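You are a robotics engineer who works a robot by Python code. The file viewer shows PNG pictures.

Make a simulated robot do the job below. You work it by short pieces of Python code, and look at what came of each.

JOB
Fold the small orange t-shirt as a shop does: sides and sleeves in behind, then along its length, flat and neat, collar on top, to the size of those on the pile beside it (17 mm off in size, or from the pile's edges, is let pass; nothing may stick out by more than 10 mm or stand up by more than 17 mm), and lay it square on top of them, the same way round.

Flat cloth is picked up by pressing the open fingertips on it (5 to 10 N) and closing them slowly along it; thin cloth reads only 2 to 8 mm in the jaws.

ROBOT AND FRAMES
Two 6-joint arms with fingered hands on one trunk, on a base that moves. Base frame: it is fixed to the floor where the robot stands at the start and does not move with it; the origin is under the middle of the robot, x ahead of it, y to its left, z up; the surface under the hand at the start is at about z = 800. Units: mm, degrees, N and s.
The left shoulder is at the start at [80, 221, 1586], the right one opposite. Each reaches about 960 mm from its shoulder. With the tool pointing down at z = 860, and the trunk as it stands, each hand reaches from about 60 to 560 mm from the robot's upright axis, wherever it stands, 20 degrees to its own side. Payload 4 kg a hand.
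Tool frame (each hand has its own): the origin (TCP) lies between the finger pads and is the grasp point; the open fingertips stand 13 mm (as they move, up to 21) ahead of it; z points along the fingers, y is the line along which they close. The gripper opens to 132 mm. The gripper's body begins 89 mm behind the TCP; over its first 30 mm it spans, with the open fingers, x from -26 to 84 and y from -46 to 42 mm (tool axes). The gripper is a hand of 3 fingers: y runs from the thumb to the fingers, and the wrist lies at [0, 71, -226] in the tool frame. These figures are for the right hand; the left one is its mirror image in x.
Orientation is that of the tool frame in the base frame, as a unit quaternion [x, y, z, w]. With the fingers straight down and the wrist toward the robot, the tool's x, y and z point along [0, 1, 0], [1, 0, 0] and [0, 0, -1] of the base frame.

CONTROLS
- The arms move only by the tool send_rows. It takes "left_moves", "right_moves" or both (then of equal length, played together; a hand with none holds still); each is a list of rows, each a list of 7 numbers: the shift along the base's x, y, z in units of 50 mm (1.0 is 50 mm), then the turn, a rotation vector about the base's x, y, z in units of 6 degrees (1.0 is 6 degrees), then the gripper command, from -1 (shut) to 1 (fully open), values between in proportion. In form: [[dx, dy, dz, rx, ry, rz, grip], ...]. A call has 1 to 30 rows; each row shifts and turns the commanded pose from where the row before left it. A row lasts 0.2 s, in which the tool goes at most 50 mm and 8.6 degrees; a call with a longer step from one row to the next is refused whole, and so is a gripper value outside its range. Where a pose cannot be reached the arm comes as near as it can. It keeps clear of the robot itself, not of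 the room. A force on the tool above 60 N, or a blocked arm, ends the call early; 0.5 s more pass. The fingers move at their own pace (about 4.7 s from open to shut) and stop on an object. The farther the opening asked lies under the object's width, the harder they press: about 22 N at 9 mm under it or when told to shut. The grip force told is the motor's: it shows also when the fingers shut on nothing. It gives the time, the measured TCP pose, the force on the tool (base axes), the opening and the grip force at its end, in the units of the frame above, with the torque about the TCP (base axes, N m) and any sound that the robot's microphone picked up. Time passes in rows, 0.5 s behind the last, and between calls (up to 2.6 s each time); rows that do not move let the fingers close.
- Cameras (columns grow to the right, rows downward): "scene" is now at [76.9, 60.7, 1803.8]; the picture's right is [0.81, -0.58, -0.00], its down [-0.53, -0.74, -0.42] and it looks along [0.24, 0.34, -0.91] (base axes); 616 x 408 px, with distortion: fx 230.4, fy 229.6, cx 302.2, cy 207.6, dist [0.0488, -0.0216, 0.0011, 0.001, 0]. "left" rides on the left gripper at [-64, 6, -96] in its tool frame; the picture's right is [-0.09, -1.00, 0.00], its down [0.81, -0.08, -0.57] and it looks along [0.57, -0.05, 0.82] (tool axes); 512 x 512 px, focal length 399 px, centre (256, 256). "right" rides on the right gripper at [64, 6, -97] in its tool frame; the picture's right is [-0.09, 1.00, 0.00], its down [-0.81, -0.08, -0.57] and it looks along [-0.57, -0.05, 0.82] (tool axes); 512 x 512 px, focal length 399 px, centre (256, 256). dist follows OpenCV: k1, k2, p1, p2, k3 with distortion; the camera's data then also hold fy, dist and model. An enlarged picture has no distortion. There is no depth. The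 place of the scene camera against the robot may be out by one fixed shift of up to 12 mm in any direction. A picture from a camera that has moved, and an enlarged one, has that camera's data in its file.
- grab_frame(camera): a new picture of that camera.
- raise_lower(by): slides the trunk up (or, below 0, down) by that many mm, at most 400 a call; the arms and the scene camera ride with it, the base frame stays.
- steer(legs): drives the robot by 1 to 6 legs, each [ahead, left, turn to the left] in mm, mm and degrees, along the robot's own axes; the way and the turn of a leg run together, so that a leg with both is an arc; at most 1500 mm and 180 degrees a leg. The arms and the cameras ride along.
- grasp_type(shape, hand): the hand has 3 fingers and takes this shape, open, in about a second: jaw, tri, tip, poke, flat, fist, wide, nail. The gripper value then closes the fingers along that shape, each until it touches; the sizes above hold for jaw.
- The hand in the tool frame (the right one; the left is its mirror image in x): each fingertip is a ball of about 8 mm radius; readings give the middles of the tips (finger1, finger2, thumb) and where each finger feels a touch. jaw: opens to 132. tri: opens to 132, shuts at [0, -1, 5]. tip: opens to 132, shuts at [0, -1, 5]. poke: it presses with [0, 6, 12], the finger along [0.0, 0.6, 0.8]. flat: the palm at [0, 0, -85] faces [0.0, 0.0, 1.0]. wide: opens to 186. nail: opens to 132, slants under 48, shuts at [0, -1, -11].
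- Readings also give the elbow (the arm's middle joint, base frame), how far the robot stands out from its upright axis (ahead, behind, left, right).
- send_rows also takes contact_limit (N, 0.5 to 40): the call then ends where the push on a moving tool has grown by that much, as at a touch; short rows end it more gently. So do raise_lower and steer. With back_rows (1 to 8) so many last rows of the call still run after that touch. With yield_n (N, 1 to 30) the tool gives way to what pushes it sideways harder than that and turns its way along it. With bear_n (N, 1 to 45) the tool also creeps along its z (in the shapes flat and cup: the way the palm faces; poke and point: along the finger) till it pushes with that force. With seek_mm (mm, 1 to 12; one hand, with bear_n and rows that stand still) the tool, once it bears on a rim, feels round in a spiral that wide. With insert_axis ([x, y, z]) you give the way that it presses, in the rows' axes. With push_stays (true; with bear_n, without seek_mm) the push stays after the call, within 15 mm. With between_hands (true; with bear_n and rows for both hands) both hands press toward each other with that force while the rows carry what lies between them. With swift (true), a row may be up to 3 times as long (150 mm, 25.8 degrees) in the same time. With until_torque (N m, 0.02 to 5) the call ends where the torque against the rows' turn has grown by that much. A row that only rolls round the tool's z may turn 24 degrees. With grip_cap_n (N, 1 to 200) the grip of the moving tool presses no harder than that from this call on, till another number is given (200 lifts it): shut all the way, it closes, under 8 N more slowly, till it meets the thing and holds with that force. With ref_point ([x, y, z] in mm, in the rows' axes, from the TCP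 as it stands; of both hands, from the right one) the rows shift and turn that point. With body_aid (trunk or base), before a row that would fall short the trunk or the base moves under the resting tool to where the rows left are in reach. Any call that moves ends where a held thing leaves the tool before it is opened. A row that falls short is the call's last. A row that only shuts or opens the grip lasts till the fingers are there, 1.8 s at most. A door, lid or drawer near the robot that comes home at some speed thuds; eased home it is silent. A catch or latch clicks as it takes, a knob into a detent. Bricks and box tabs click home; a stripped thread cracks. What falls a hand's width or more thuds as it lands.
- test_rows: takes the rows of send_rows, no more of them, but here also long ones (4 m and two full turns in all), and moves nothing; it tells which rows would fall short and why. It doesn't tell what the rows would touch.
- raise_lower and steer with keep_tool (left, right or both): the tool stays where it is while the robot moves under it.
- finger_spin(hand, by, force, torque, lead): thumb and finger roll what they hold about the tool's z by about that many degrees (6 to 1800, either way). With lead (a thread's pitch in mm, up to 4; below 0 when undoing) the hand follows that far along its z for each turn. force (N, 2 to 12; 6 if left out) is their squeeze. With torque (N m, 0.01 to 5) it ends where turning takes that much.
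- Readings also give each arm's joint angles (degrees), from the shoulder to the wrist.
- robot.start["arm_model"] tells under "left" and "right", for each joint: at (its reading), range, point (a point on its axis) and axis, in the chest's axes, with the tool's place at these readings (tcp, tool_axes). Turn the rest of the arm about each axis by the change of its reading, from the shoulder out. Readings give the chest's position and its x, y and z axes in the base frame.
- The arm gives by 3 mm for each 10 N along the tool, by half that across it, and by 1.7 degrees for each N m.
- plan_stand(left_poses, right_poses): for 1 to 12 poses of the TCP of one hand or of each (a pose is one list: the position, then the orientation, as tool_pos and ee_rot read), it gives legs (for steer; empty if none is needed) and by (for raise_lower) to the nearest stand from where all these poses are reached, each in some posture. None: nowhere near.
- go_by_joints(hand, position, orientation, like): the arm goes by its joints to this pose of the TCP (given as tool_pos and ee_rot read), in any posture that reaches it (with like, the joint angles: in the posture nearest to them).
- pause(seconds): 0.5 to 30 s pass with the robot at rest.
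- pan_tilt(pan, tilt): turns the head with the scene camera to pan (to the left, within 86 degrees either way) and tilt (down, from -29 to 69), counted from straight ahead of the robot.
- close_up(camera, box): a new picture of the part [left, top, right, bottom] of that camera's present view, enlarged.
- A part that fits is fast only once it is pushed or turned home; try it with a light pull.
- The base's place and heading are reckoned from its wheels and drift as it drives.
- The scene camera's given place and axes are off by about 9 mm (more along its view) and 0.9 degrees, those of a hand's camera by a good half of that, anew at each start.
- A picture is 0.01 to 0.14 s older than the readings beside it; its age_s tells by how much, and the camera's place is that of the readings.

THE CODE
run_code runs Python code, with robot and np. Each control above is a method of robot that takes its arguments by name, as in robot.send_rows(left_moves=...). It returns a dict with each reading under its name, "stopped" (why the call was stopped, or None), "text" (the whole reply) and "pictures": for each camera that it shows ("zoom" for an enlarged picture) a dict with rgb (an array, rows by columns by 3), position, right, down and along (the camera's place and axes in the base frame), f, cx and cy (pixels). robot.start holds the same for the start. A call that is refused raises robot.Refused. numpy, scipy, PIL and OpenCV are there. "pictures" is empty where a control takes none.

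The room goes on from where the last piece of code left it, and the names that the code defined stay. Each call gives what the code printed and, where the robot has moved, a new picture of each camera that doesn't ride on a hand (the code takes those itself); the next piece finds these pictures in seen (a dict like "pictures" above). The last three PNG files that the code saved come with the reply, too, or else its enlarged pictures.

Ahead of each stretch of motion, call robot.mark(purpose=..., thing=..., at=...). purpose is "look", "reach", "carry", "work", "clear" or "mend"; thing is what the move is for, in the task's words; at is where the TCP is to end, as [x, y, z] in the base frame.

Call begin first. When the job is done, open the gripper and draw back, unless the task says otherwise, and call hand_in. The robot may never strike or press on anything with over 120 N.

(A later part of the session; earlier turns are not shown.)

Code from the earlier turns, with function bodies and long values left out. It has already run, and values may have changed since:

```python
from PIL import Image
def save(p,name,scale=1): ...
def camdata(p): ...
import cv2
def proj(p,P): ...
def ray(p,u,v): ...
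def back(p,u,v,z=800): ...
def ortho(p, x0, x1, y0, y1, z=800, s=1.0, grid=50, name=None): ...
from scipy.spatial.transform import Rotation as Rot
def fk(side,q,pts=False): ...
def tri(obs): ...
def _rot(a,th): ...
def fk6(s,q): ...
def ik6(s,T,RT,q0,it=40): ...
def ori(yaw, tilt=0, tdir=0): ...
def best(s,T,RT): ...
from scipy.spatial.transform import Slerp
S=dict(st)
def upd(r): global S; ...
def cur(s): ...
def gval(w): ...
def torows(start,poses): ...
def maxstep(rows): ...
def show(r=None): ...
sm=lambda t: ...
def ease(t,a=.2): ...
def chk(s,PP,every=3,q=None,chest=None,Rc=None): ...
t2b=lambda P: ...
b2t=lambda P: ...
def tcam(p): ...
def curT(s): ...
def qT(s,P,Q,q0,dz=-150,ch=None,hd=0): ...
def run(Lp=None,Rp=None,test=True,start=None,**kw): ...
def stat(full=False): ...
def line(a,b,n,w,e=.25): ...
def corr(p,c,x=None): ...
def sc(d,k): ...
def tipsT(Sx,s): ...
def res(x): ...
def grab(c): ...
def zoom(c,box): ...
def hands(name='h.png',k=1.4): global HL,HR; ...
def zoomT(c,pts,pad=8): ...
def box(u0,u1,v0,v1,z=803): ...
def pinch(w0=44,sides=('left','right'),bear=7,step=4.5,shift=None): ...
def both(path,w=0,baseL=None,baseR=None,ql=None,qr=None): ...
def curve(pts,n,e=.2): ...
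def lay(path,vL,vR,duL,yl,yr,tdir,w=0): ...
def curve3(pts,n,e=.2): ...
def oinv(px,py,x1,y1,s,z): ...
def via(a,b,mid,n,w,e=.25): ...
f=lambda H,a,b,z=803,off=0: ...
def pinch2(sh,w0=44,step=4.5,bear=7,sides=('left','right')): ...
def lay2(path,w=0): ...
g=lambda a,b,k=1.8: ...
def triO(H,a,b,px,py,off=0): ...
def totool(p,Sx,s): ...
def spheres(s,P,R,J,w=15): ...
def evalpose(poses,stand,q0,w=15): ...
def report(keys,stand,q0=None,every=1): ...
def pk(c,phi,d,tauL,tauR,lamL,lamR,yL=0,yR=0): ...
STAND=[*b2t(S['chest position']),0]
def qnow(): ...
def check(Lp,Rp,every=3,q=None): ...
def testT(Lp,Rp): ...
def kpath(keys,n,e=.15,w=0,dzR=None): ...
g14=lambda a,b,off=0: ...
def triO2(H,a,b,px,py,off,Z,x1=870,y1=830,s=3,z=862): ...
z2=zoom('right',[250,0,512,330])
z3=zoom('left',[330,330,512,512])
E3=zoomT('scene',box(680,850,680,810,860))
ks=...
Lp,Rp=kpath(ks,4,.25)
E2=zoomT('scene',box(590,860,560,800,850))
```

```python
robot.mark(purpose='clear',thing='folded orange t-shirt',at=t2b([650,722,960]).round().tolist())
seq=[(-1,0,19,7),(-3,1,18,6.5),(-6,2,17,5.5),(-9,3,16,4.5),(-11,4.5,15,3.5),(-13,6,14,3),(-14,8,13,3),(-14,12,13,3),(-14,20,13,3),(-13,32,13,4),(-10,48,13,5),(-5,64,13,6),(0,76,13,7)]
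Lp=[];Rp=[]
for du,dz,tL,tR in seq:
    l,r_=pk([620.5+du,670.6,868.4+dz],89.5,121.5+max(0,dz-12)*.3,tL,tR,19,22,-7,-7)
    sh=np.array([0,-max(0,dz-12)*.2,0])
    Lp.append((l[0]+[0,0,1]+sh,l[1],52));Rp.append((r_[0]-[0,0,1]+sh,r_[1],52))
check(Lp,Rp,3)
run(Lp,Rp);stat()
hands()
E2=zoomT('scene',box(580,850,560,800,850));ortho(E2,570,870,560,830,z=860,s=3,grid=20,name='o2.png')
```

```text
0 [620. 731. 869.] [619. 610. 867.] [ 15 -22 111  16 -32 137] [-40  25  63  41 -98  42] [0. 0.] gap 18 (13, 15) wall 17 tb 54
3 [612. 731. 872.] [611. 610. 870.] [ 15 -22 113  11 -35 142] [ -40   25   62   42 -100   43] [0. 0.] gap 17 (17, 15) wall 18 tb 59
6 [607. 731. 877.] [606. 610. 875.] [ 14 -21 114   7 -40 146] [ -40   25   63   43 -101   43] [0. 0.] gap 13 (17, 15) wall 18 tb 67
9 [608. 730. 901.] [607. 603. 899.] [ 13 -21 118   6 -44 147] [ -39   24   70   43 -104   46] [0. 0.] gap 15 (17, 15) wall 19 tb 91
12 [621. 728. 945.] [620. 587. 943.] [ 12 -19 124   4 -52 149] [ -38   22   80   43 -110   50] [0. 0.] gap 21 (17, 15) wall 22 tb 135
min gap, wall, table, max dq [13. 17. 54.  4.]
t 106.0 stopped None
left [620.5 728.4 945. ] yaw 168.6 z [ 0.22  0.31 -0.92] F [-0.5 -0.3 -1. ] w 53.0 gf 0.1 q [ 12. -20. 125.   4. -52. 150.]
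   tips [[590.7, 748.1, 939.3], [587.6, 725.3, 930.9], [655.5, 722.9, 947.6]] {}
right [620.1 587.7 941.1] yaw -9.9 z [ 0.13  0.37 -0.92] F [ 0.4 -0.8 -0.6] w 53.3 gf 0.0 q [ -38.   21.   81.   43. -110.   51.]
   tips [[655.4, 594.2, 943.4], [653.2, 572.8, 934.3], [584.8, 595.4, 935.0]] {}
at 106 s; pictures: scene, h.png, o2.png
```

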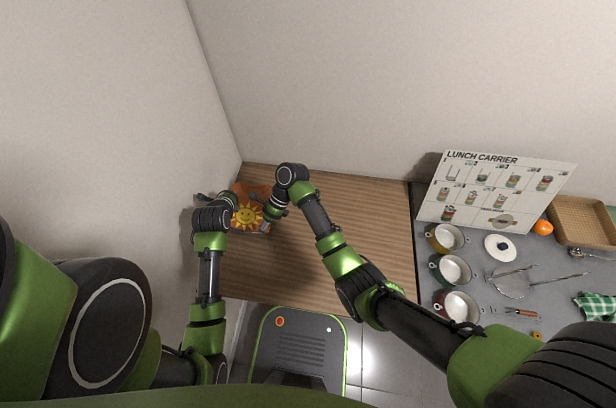

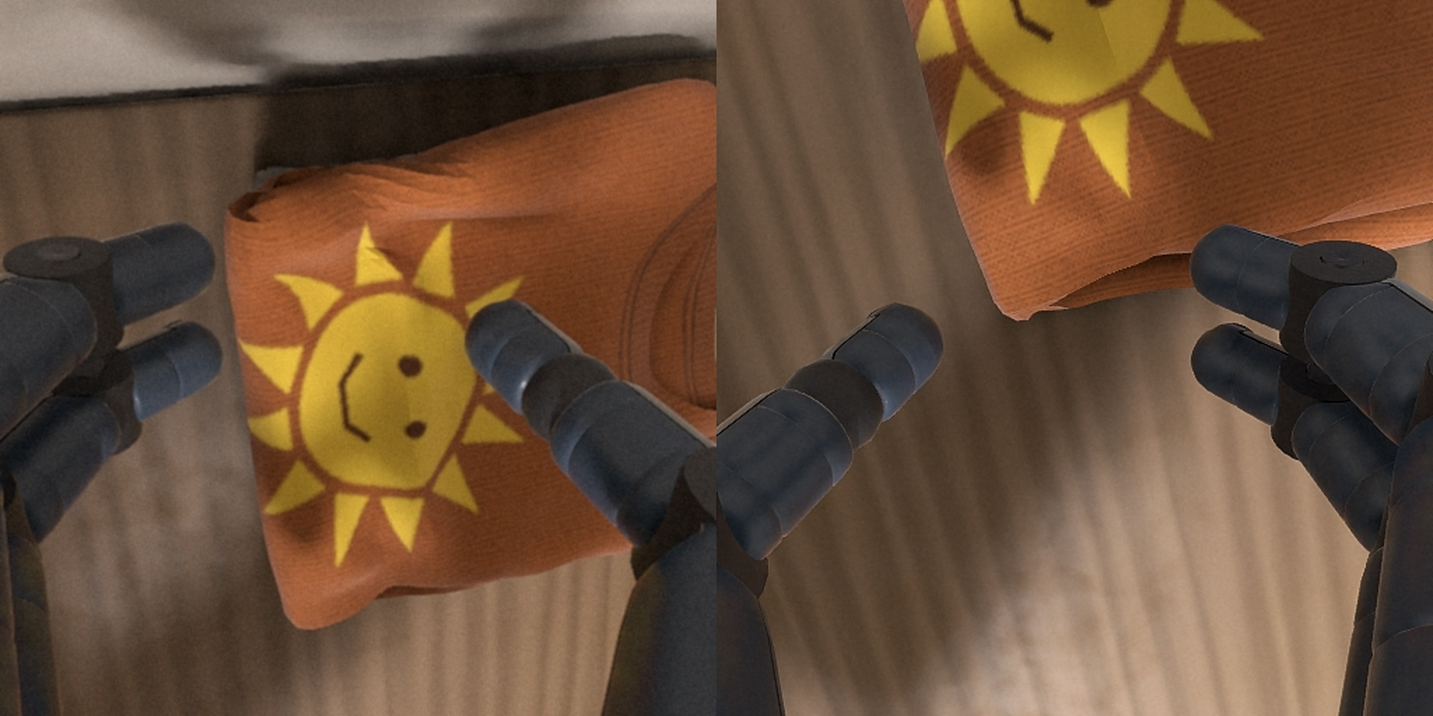

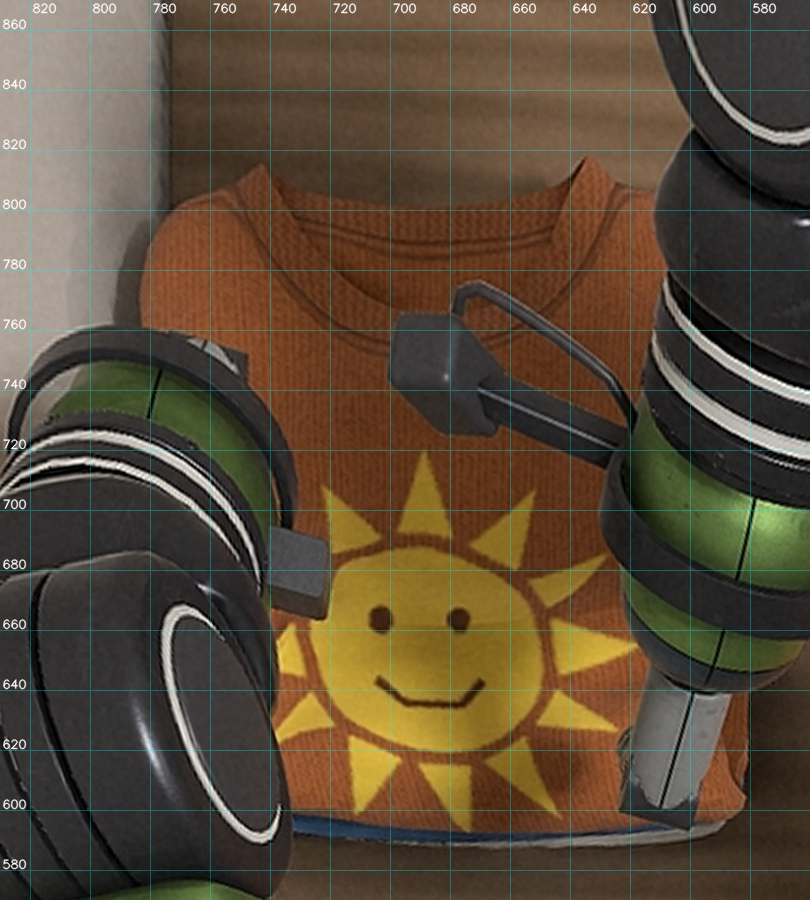

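```python
G1=zoom('left',[140,30,512,460]);G1full=HL;G1r=HR;G1s=E2
tR=(np.array([690,400,915.]),ori(-160,40,90));tL=(np.array([640,690,1040.]),ori(172,14,60))
def slerp_yaw(a,b,mid,n,w,y0,y1,t0,t1,d0,d1):
    P=via(a,b,mid,n,w,.15);return [(p,None,w) for p,_,_ in P]
Rmid=ori(-85,32,85)
n=24
pos=via(curT('right'),tR,[[640,500,945]],n,132,.15)
sl=Slerp([0,.5,1],Rot.from_matrix([curT('right')[1],Rmid,tR[1]]))
Rp=[(p,sl(min(1,float(ease((i+1)/n,.12)))).as_matrix(),132) for i,(p,_,_) in enumerate(pos)]
Lp=[(*curT('left'),132)]*2+line(curT('left'),tL,12,132);Lp+= [Lp[-1]]*(n-len(Lp))
check(Lp,Rp,3);testT(Lp,Rp)
```

```text
0 [621. 728. 945.] [620. 586. 941.] [ 12 -19 124   4 -52 149] [ -37   22   79   43 -109   51] [0. 0.] gap 24 (17, 15) wall 21 tb 128
3 [622. 726. 952.] [624. 565. 943.] [ 12 -18 124   4 -54 150] [ -33   18   83   52 -103   63] [0. 0.] gap 61 (17, 15) wall 23 tb 131
6 [628. 713. 982.] [630. 535. 945.] [ 10 -15 128   3 -63 154] [-27  13  87  61 -95  77] [0. 0.] gap 81 (17, 10) wall 31 tb 116
9 [ 635.  701. 1014.] [638. 507. 945.] [  8 -10 131   2 -72 158] [-22   8  91  67 -84  90] [0. 0.] gap 101 (17, 10) wall 40 tb 104
12 [ 640.  691. 1038.] [647. 479. 943.] [  7  -7 133   2 -79 160] [-18   4  94  69 -74 104] [0. 0.] gap 133 (17, 10) wall 46 tb 97
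15 [ 640.  690. 1040.] [659. 452. 937.] [  7  -6 133   2 -80 160] [-14   1  96  67 -64 120] [0. 0.] gap 164 (10, 10) wall 47 tb 90
18 [ 640.  690. 1040.] [673. 426. 928.] [  7  -6 133   2 -80 160] [-11   0  96  61 -56 139] [0. 0.] gap 209 (10, 10) wall 47 tb 86
21 [ 640.  690. 1040.] [687. 405. 917.] [  7  -6 133   2 -80 160] [-10  -1  96  51 -50 161] [0. 0.] gap 259 (2, 2) wall 47 tb 87
min gap, wall, table, max dq [24. 21. 85.  8.]
(np.float64(11.6), np.float64(1.0)) (np.float64(10.5), np.float64(7.4))
every row is in reach
left fingertips at the last pose, as now bent (base frame): [[267.0, 895.0, 1035.0], [274.0, 873.0, 1029.0], [337.0, 902.0, 1040.0]]
right fingertips at the last pose, as now bent (base frame): [[446.0, 622.0, 897.0], [431.0, 634.0, 911.0], [492.0, 672.0, 920.0]]
at 106 s; pictures: scene, 255_zoom.png
```

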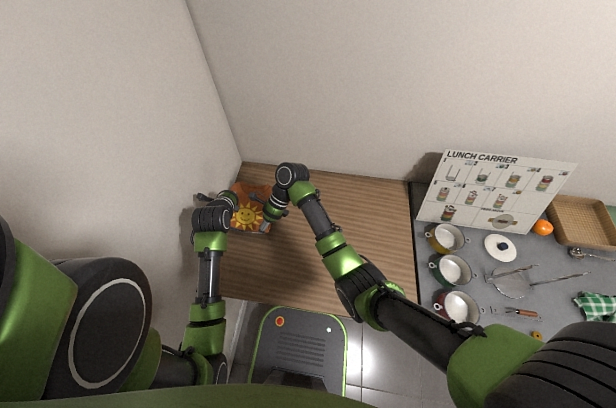

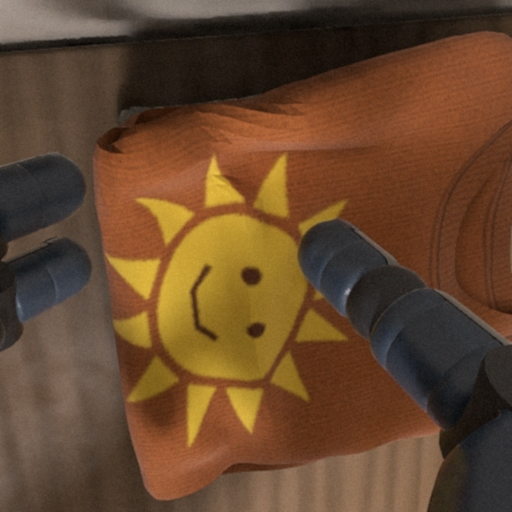

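```python
tL=(np.array([715,703,1110.]),ori(172,14,70))
Lp=[(*curT('left'),132)]*2+line(curT('left'),tL,16,132);Lp+= [Lp[-1]]*(n-len(Lp))
check(Lp,Rp,0)
robot.mark(purpose='clear',thing='folded orange t-shirt on the pile',at=t2b(tL[0]).round().tolist())
run(Lp,Rp);stat()
hands()
F1=zoomT('scene',box(580,850,560,800,850));ortho(F1,570,870,560,830,z=860,s=3,grid=20,name='o2.png')
FL=zoomT('left',box(580,830,565,795,855));FR=zoomT('right',box(570,840,575,785,800)+box(570,840,575,785,895))
Image.fromarray(np.hstack([FL['rgb'],FR['rgb']]).astype(np.uint8)).resize((1600,800),Image.LANCZOS).save('h2.png')
```

```text
min gap, wall, table, max dq [24. 21. 85.  8.]
t 111.2 stopped None
left [ 715.9  702.5 1110.3] yaw 171.6 z [ 0.08  0.23 -0.97] F [-1.  -0.7 -0.5] w 131.6 gf 0.0 q [  6.  12. 126.  -0. -93. 160.]
   tips [[645.3, 726.0, 1104.8], [641.9, 702.9, 1099.1], [791.2, 692.4, 1109.8]] {}
right [689.1 399.9 915.2] yaw -164.3 z [-0.    0.64 -0.77] F [ 0.7  0.  -0.7] w 132.0 gf 0.1 q [ -9.  -2.  97.  48. -49. 167.]
   tips [[623.3, 374.8, 887.1], [615.2, 392.6, 902.7], [759.4, 422.3, 928.6]] {}
at 111 s; pictures: scene, h.png, o2.png, h2.png
```

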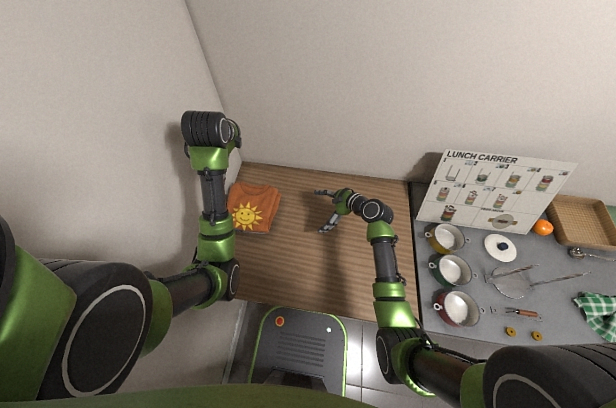

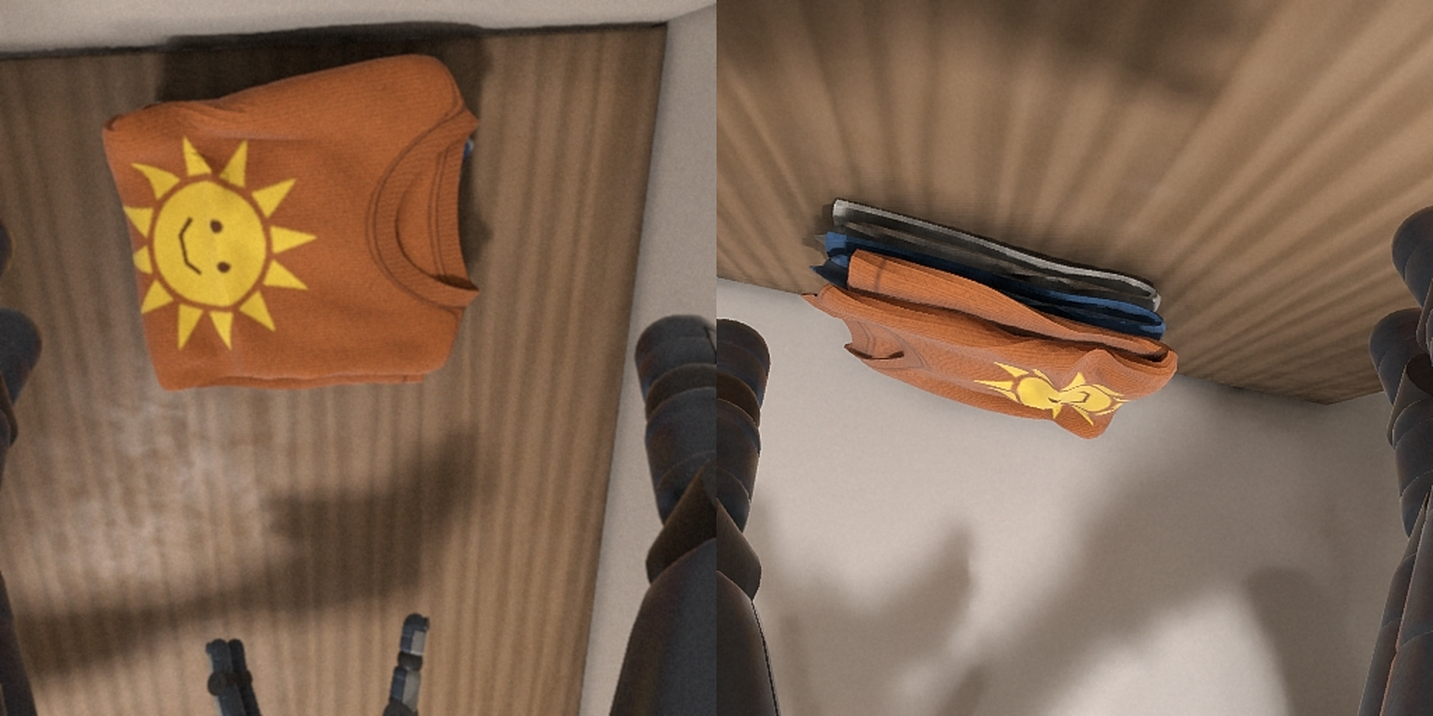

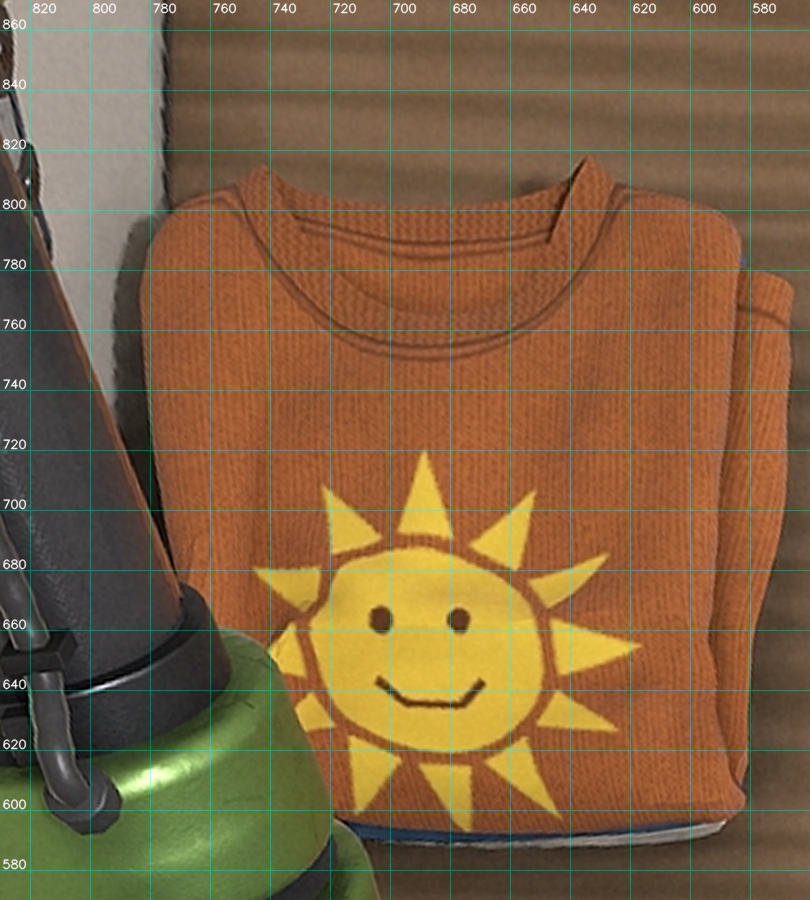

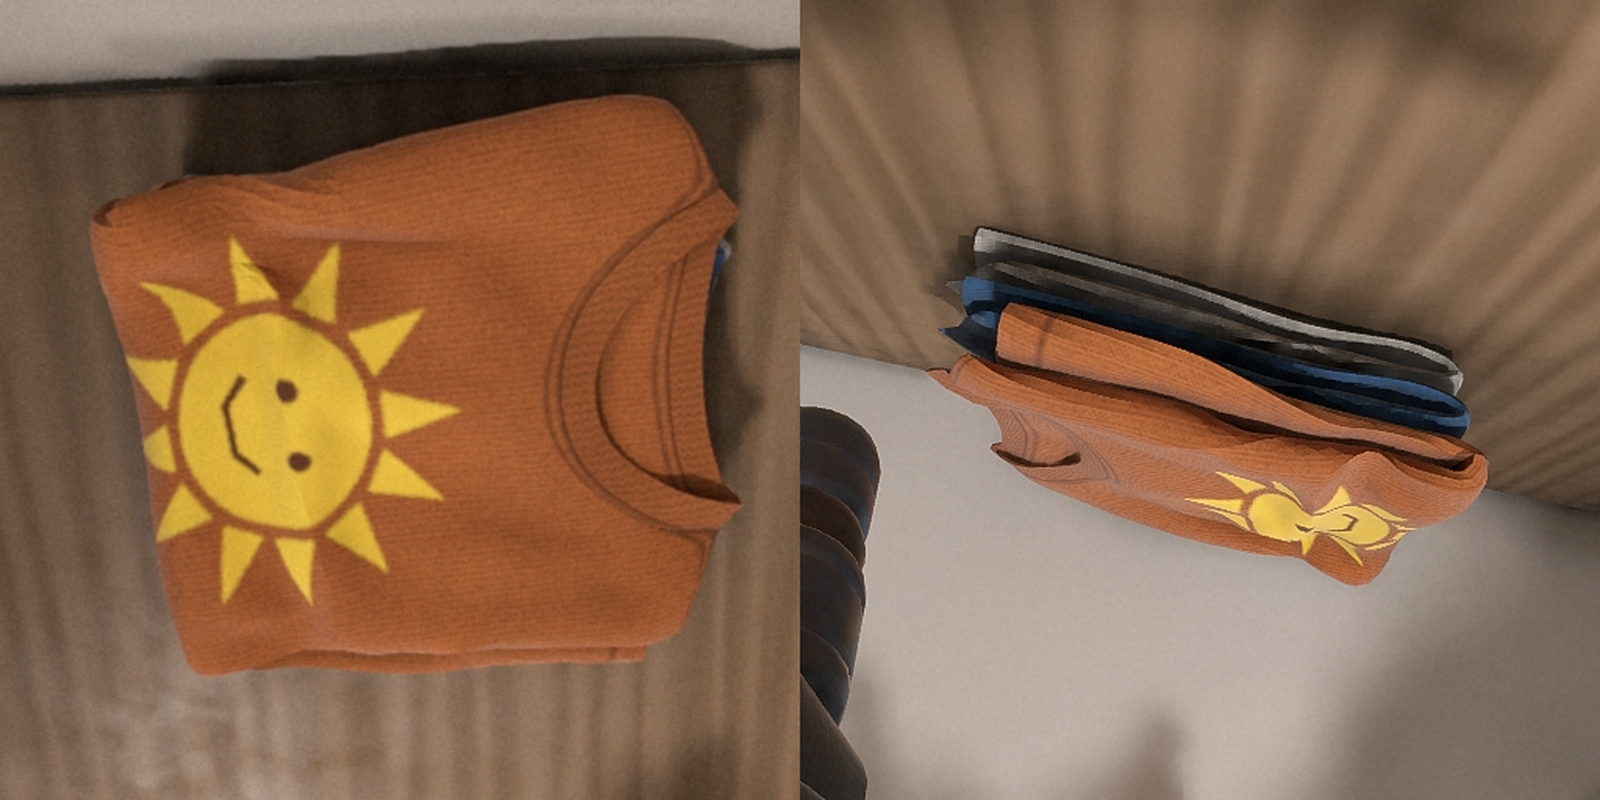

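```python
k8=800/512
gl=lambda a,b:((a+.5)/k8-.5,(b+.5)/k8-.5)
gr=lambda a,b:((a-800+.5)/k8-.5,(b+.5)/k8-.5)
so=lambda a,b:tuple(proj(F1,oinv(a,b,870,830,3,860)))
pts={'t12':[(FL,*gl(461,410)),(F1,*so(424,450)),(FR,*gr(1185,499))],
't1':[(FL,*gl(445,499)),(F1,*so(536,489)),(FR,*gr(1214,473))],
't2':[(FL,*gl(388,573)),(F1,*so(610,552))],
't3':[(FL,*gl(311,605)),(F1,*so(642,646))],
't4':[(FL,*gl(222,604)),(F1,*so(619,731))],
't5':[(FL,*gl(156,543)),(F1,*so(562,818))],
't10':[(FL,*gl(340,243)),(F1,*so(253,567))],
't11':[(FL,*gl(424,308)),(F1,*so(322,485))],
'eyeL':[(FL,*gl(286,391)),(F1,*so(381,620))],'eyeR':[(FL,*gl(299,461)),(F1,*so(458,620))],
'colL':[(FL,*gl(739,211)),(F1,*so(263,164)),(FR,*gr(992,446))],'colR':[(FL,*gl(742,503)),(F1,*so(588,155)),(FR,*gr(927,371))],
'hemR':[(FL,*gl(645,659)),(F1,*so(792,283)),(FR,*gr(998,325))],
'foldR':[(FL,*gl(196,673)),(F1,*so(744,803)),(FR,*gr(1486,462))],
't9':[(FL,*gl(232,235)),(G1full,*g14(367,222))],'t8':[(FL,*gl(140,283)),(G1full,*g14(273,274))],'foldL':[(FL,*gl(92,215)),(G1full,*g14(227,209))]}
for n_,o in pts.items():
    P,e=tri(o);print(n_,P.round(1),[float(x) for x in e])
ortho(FL,570,870,550,820,z=860,s=3,grid=20,name='o1.png')
def side(p,v,u0=570,u1=850,z0=790,z1=910,s=5,name='s.png'):
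    U=u1-(np.arange(int((u1-u0)*s))+.5)/s;Z=z1-(np.arange(int((z1-z0)*s))+.5)/s
    P=np.stack(np.broadcast_arrays(U[None,:],v*np.ones((1,1)),Z[:,None]),-1)
    uv=np.nan_to_num(proj(p,P),nan=-10).astype(np.float32);im=cv2.remap(np.asarray(p['rgb']).astype(np.uint8),uv[...,0],uv[...,1],cv2.INTER_CUBIC);ov=im.copy()
    for z in range(z0,z1+1,10): cv2.line(ov,(0,int((z1-z)*s)),(im.shape[1],int((z1-z)*s)),(0,255,255),1)
    for u in range(u0+10,u1+1,20): cv2.line(ov,(int((u1-u)*s),0),(int((u1-u)*s),im.shape[0]),(0,255,255),1)
    im=cv2.addWeighted(ov,.25,im,.75,0)
    for z in range(z0,z1+1,10): cv2.putText(im,str(z),(2,int((z1-z)*s)-2),0,.45,(255,255,255),1,cv2.LINE_AA)
    for u in range(u0+10,u1+1,20): cv2.putText(im,str(u),(int((u1-u)*s)+2,12),0,.45,(255,255,255),1,cv2.LINE_AA)
    if name: Image.fromarray(im).save(name)
    return im
FR2=zoomT('right',box(590,830,575,785,805)+box(590,830,575,785,890),2)
side(FR2,585,z1=930);print(FR2['position'],FL['position'])
```

```text
t12 [713.7 684.9 869. ] [0.4, 1.3, 1.1]
t1 [704.1 650.5 861.9] [0.7, 1.5, 2.1]
t2 [681.5 624.8 868.1] [0.6, 0.6]
t3 [650.9 614.2 867.6] [0.3, 0.3]
t4 [619.8 619.9 874.9] [0.3, 0.3]
t5 [596.3 641.8 862.4] [0.0, 0.0]
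t10 [677.2 742.3 867.7] [0.1, 0.1]
t11 [703.6 719.7 868.3] [0.4, 0.4]
eyeL [654.5 696.3 878.7] [0.1, 0.1]
eyeR [655.3 671.8 877. ] [0.1, 0.1]
colL [820.2 746.1 848.4] [1.2, 2.1, 1.0]
colR [824.7 636.9 847.2] [1.0, 1.5, 0.6]
hemR [784.1 569.5 845.1] [0.8, 0.9, 0.4]
foldR [601.7 583.5 853.6] [2.9, 2.8, 1.4]
t9 [643.9 746.7 875.5] [0.4, 0.4]
t8 [611.8 733.8 874.1] [0.6, 0.6]
foldL [601.  755.1 874.6] [0.7, 0.7]
[703.83675182 289.91565364 949.98429936] [ 711.84049774  740.3427578  1218.51225839]
at 111 s; pictures: o1.png, s.png
```

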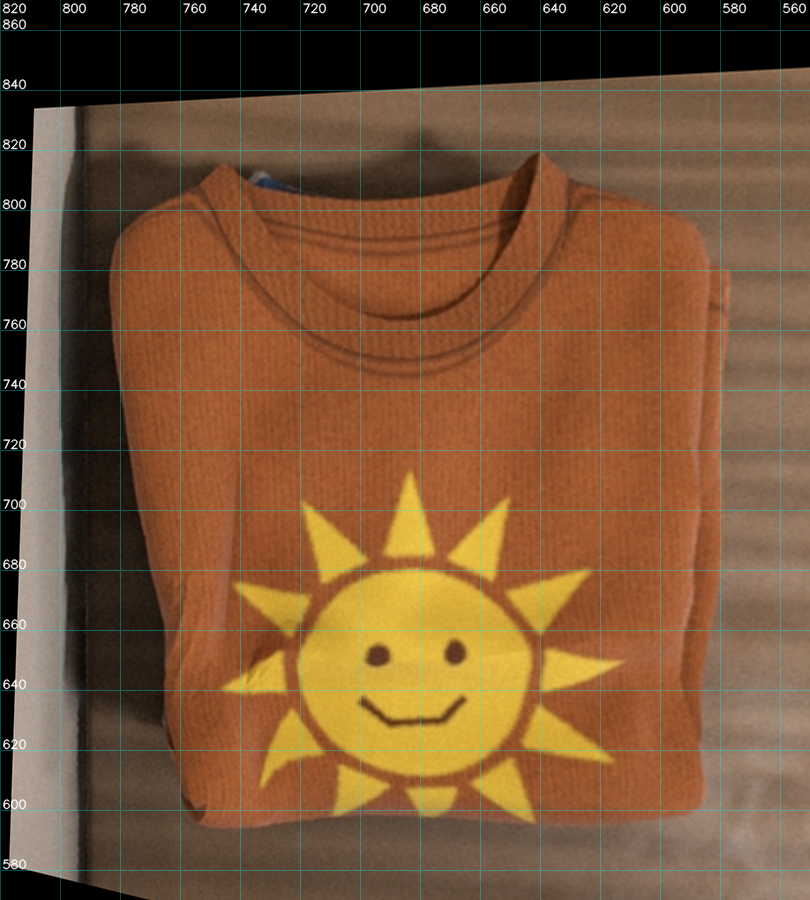

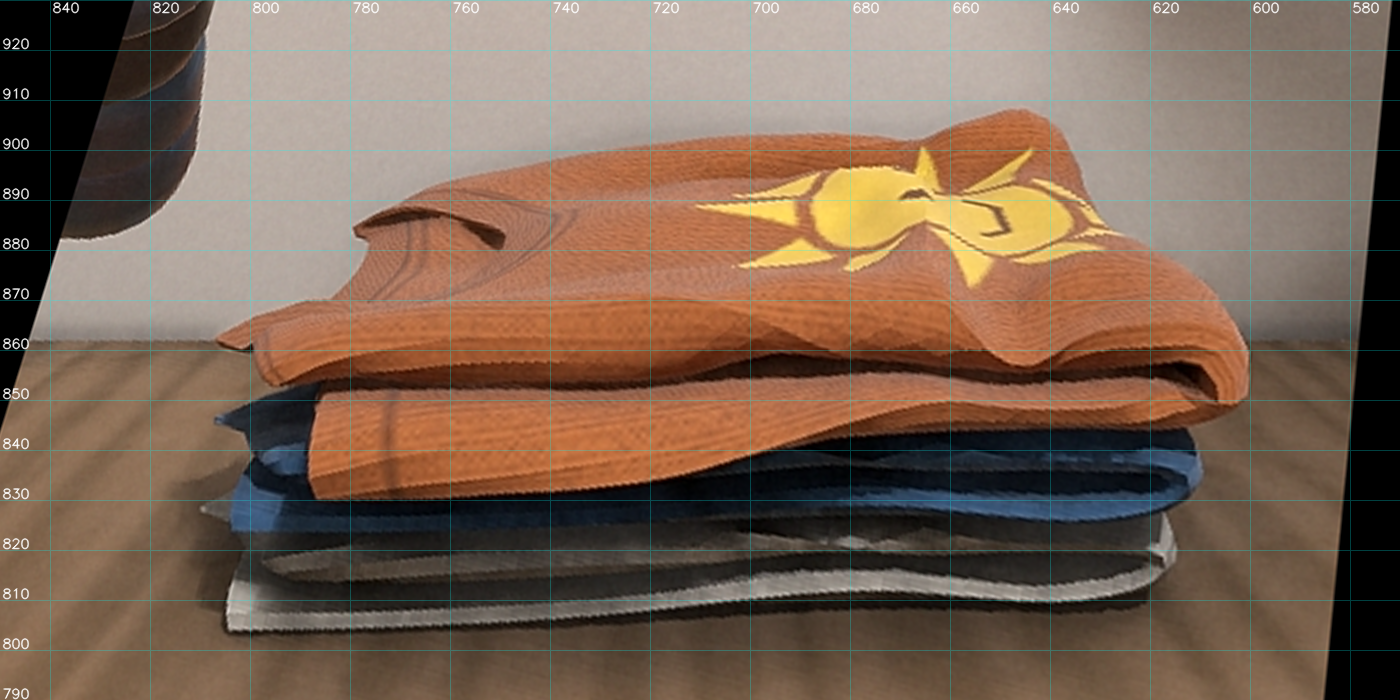

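```python
QT=ori(-108,45,72);WT=80
def tuckpose(F,Q=None,w=None):
    Q=QT if Q is None else Q;w=WT if w is None else w
    return (np.asarray(F,float)-Q@np.array([0,w/2+8,5]),Q,w)
for dz in(-60,-100,-140):
    st_=[STAND[0],STAND[1],STAND[2]+dz,0];print(dz)
    lp=(curT('left')[0]+[0,0,dz],curT('left')[1])
    for F in([748,540,852],[755,608,853],[830,608,858]):
        q,e,dm,ij,wl,wi,tb=evalpose([lp,tuckpose(F)[:2]],st_,qnow(),WT);print(F,q[1].round(),np.round(e),round(dm),ij,round(tb),tuckpose(F)[0].round())
E4=zoomT('right',box(700,830,565,600,825)+box(700,830,565,600,875),2);side(E4,580,u0=660,u1=840,z0=800,z1=890,s=7)
```

```text
-60
[748, 540, 852] [-24.  16.  72.  85. -48.  92.] [0. 0.] 117 (np.int64(2), np.int64(10)) 45 [757. 569. 889.]
[755, 608, 853] [-30.  23.  62.  88. -41.  88.] [0. 0.] 72 (np.int64(2), np.int64(10)) 46 [764. 637. 890.]
[830, 608, 858] [-27.  39.  36.  98. -46.  74.] [0. 0.] 99 (np.int64(2), np.int64(10)) 51 [839. 637. 895.]
-100
[748, 540, 852] [-24.  16.  79.  79. -49. 101.] [0. 0.] 97 (np.int64(2), np.int64(10)) 45 [757. 569. 889.]
[755, 608, 853] [-30.  22.  70.  80. -42.  99.] [0. 0.] 39 (np.int64(2), np.int64(10)) 46 [764. 637. 890.]
[830, 608, 858] [-27.  36.  49.  88. -45.  88.] [0. 0.] 78 (np.int64(2), np.int64(10)) 51 [839. 637. 895.]
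-140
[748, 540, 852] [-24.  16.  86.  73. -51. 110.] [0. 0.] 83 (np.int64(10), np.int64(10)) 45 [757. 569. 889.]
[755, 608, 853] [-30.  22.  77.  73. -44. 109.] [0. 0.] 20 (np.int64(9), np.int64(10)) 46 [764. 637. 890.]
[830, 608, 858] [-27.  34.  58.  81. -46.  98.] [0. 0.] 58 (np.int64(10), np.int64(10)) 51 [839. 637. 895.]
at 111 s; pictures: s.png
```

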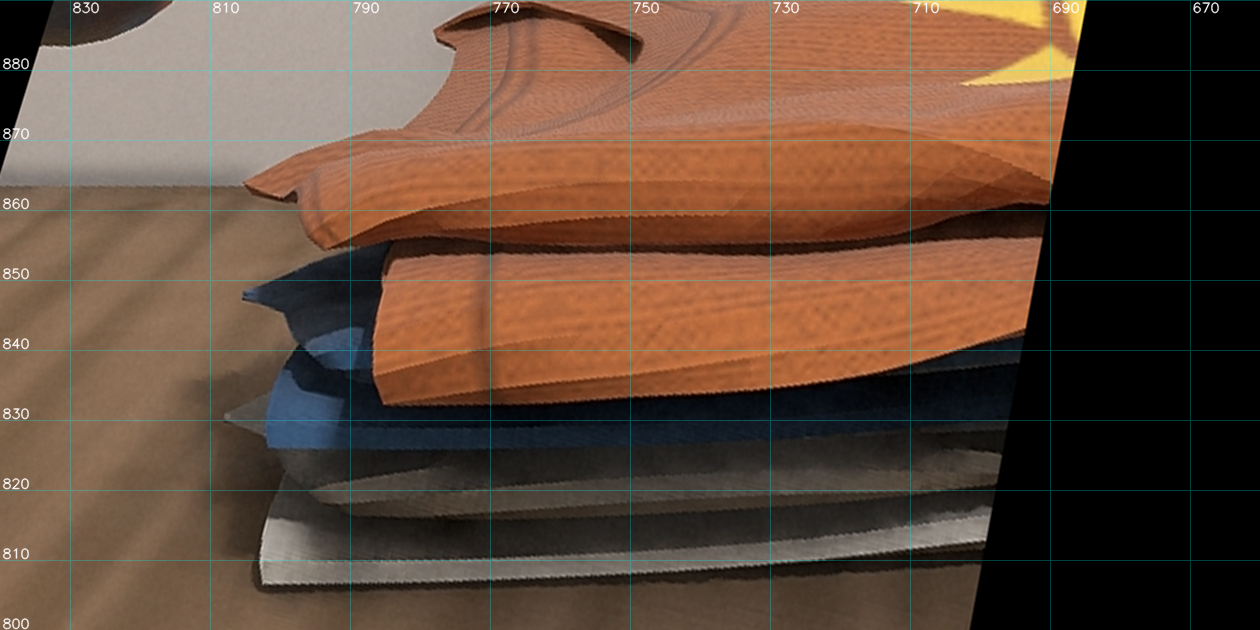

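```python
robot.mark(purpose='mend',thing='folded orange t-shirt: tuck in its right edge',at=t2b(tuckpose([748,545,852])[0]).round().tolist())
upd(robot.raise_lower(by=-65));STAND=[*b2t(S['chest position']),0]
tp=tuckpose([748,545,852])
Rp=via(curT('right'),tp[:2],[[730,490,885]],13,WT)
Lh=[(*curT('left'),132)]*len(Rp);check(Lh,Rp,4)
run(None,Rp);stat()
hands()
```

```text
0 [ 716.  702. 1046.] [691. 402. 852.] [  7  12 125   0 -93 160] [ -9  -1  96  48 -49 166] [0. 0.] gap 306 (2, 10) wall 37 tb 24
4 [ 716.  702. 1046.] [716. 456. 878.] [  7  12 125   0 -93 160] [-15   3  93  58 -46 146] [0. 0.] gap 223 (2, 10) wall 37 tb 32
8 [ 716.  702. 1046.] [744. 528. 888.] [  7  12 125   0 -93 160] [-21  11  82  75 -45 114] [0. 0.] gap 135 (2, 10) wall 37 tb 28
12 [ 716.  702. 1046.] [757. 574. 889.] [  7  12 125   0 -93 160] [-24  16  73  84 -48  93] [0. 0.] gap 92 (2, 10) wall 37 tb 27
min gap, wall, table, max dq [92. 37. 24.  8.]
t 115.8 stopped None
left [ 715.7  702.9 1045.3] yaw 171.6 z [ 0.08  0.23 -0.97] F [-0.2 -0.8  0.3] w 131.6 gf 0.0 q [  6.  12. 126.  -0. -93. 160.]
   tips [[645.2, 726.4, 1039.8], [641.8, 703.3, 1034.1], [791.1, 692.8, 1044.8]] {}
right [757.4 574.8 888.8] yaw -108.4 z [ 0.22  0.67 -0.7 ] F [ 0.5 -0.1 -0.3] w 80.2 gf 0.1 q [-24.  16.  74.  84. -48.  94.]
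   tips [[758.9, 541.8, 850.3], [736.9, 549.9, 850.8], [769.3, 609.7, 920.6]] {}
at 116 s; pictures: scene, h.png
```

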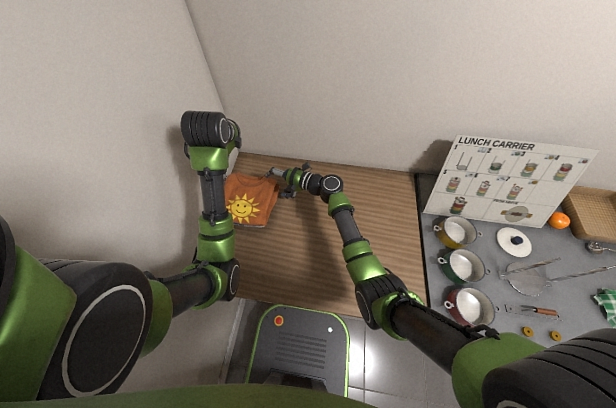

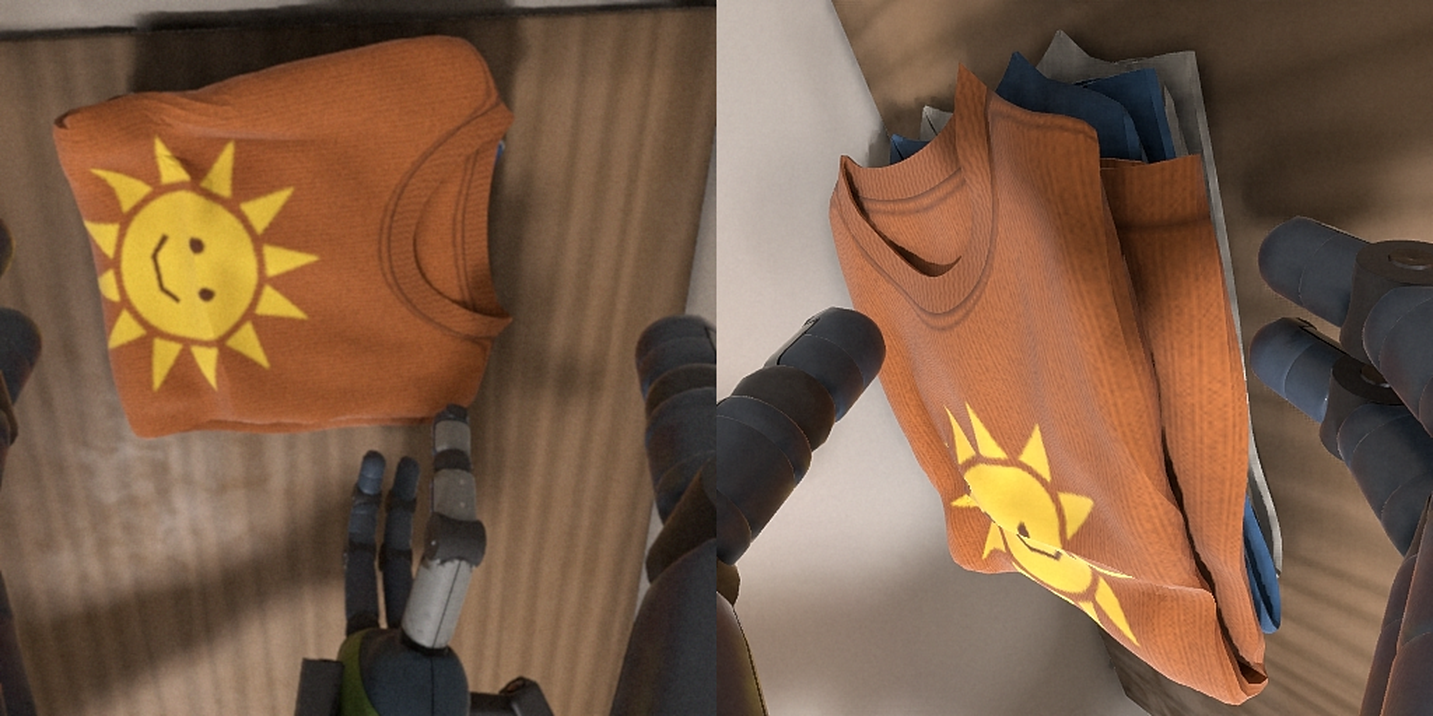

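```python
P,Q=curT('right')
for nm,(u,v),xx in[('f1 knuckle',g14(1408,262,512),22),('f2 knuckle',g14(1375,375,512),-2)]:
    o=Q.T@(HR['position']-P);d=Q.T@ray(HR,u,v);X=o+d*(xx-o[0])/d[0];print(nm,X.round(),(P+Q@(X-[10,0,0])).round())
for nm,(a,b) in dict(hem_out=(1200,155),hem_top=(1150,163),hem_in=(1101,158),top_sh=(1097,128),stitch_nip=(1117,225)).items():
    print(nm,[ (lambda d_:(HR['position']+d_*(u-HR['position'][0])/d_[0]).round(1).tolist())(ray(HR,*g14(a,b,512))) for u in((785,) if 'hem' in nm else (796,) if nm=='top_sh' else (771,))])
print('colR',tri([(HR,*g14(960,62,512)),(HL,*g14(512,318))]),'blue tip',f(HR,1016,51,835,512))
print(HR['position'])
```

```text
f1 knuckle [ 22.  55. -19.] [753. 522. 863.]
f2 knuckle [ -2.  56. -16.] [730. 530. 860.]
hem_out [[785.0, 549.8, 865.3]]
hem_top [[785.0, 568.9, 857.2]]
hem_in [[785.0, 645.5, 797.0]]
top_sh [[796.0, 776.9, 666.6]]
stitch_nip [[771.0, 593.1, 848.7]]
colR (array([824.18817177, 637.74610512, 847.46721561]), [np.float64(0.8), np.float64(0.8)]) blue tip [822.6 627.2 835. ]
[794.77473369 484.23740074 951.83820891]
at 116 s; pictures: none, as the robot has not moved
```

```python
def Fnow():
    P,Q=curT('right');t=np.array(S['right_fingertips']);return P+Q@t[:2].mean(0)
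FT=np.array(S['right_fingertips'])[:2].mean(0);print(FT,Fnow())
def fpath(F0,F1,n,Q0,Q1,e=.2,mid=None):
    pp=via((F0,Q0),(F1,Q1),mid or [],n,WT,e);return [(F-Q@FT,Q,WT) for F,Q,_ in pp]
QT2=ori(-104,52,76)
Rp=fpath(Fnow(),np.array([753,588,850.5]),9,curT('right')[1],QT2)
run(None,Rp);stat();print(Fnow())
hands()
FL=zoomT('left',box(580,830,565,795,855));ortho(FL,570,870,550,820,z=860,s=3,grid=20,name='o1.png')
```

```text
[ 0.1  48.65  5.25] [747.90083183 545.81179533 850.56401754]
t 118.1 stopped None
left [ 715.6  702.9 1045.3] yaw 171.6 z [ 0.09  0.23 -0.97] F [-0.  -0.8  0.2] w 131.6 gf 0.1 q [  6.  12. 126.  -0. -93. 160.]
   tips [[645.0, 726.3, 1039.7], [641.6, 703.3, 1033.9], [790.9, 692.7, 1044.9]] {}
right [759.5 612.5 892.4] yaw -103.9 z [ 0.19  0.76 -0.62] F [-0.  -1.1 -0.6] w 80.2 gf 0.2 q [-26.  20.  64.  98. -50.  80.]
   tips [[764.6, 584.1, 850.7], [742.3, 590.7, 852.6], [767.7, 644.3, 928.2]] {}
[753.45039366 587.36503805 851.64275768]
at 118 s; pictures: scene, h.png, o1.png
```

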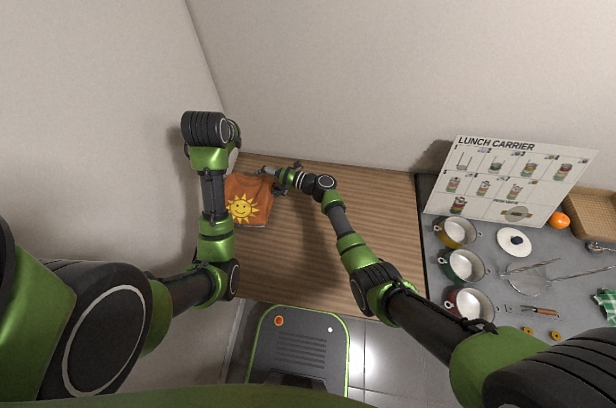

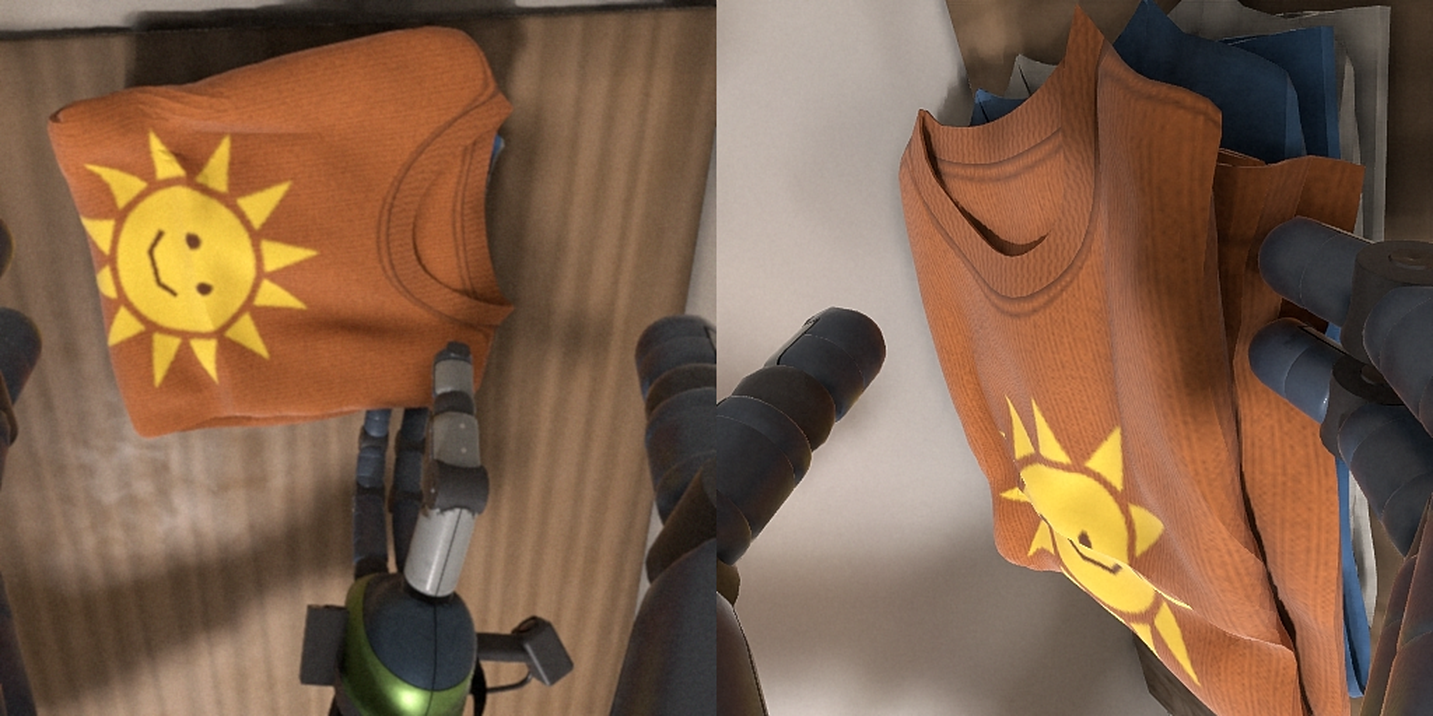

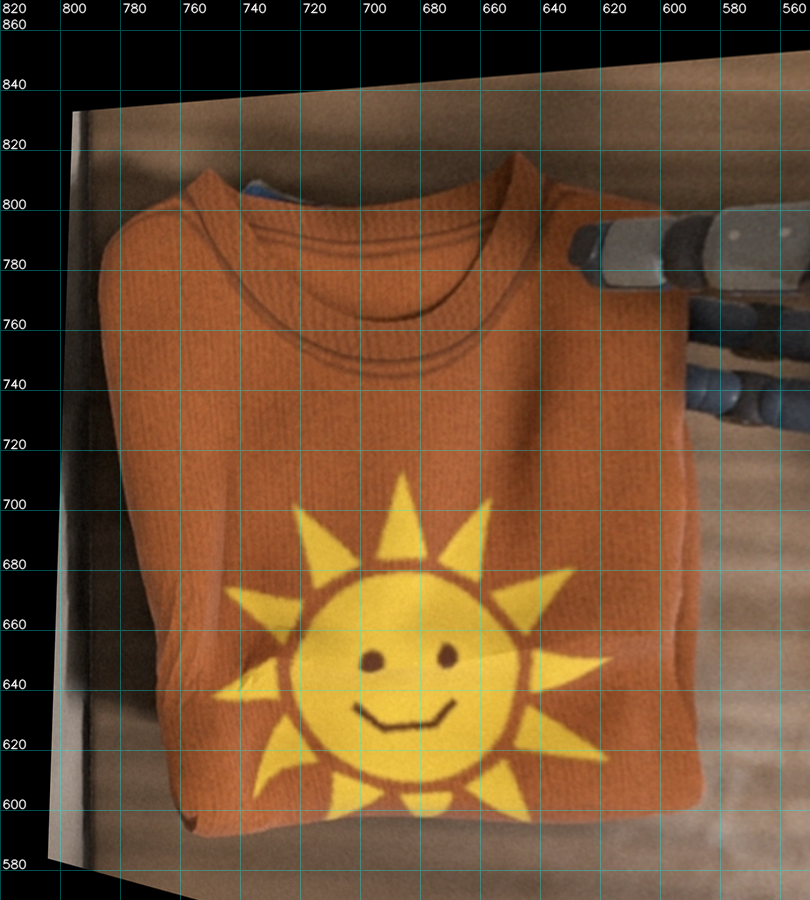

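```python
z1=zoom('right',[240,0,512,300]);save(z1,'z.png',2)
F1=zoomT('scene',box(580,850,560,800,850));ortho(F1,570,870,560,830,z=860,s=3,grid=20,name='o2.png')
for nm,(a,b) in dict(hem_out=(1363,165),hem_1=(1308,156),hem_2=(1265,165),hem_in=(1218,150)).items():
    print(nm,[f(HR,a,b,z,512).tolist() for z in(840,848,856)])
print([f(HR,1220,110,z,512).tolist() for z in(850,860,870)],[f(HR,1215,250,z,512).tolist() for z in(860,870,880)])
```

```text
hem_out [[779.7, 578.0, 840.0], [781.3, 573.5, 848.0], [782.9, 569.0, 856.0]]
hem_1 [[782.5, 589.3, 840.0], [783.9, 583.9, 848.0], [785.3, 578.6, 856.0]]
hem_2 [[781.6, 599.7, 840.0], [783.0, 593.6, 848.0], [784.5, 587.5, 856.0]]
hem_in [[786.0, 612.1, 840.0], [787.2, 605.1, 848.0], [788.3, 598.0, 856.0]]
[[795.1, 601.3, 850.0], [795.7, 592.7, 860.0], [796.4, 584.1, 870.0]] [[769.1, 599.0, 860.0], [772.8, 589.7, 870.0], [776.5, 580.3, 880.0]]
at 118 s; pictures: z.png, o2.png
```

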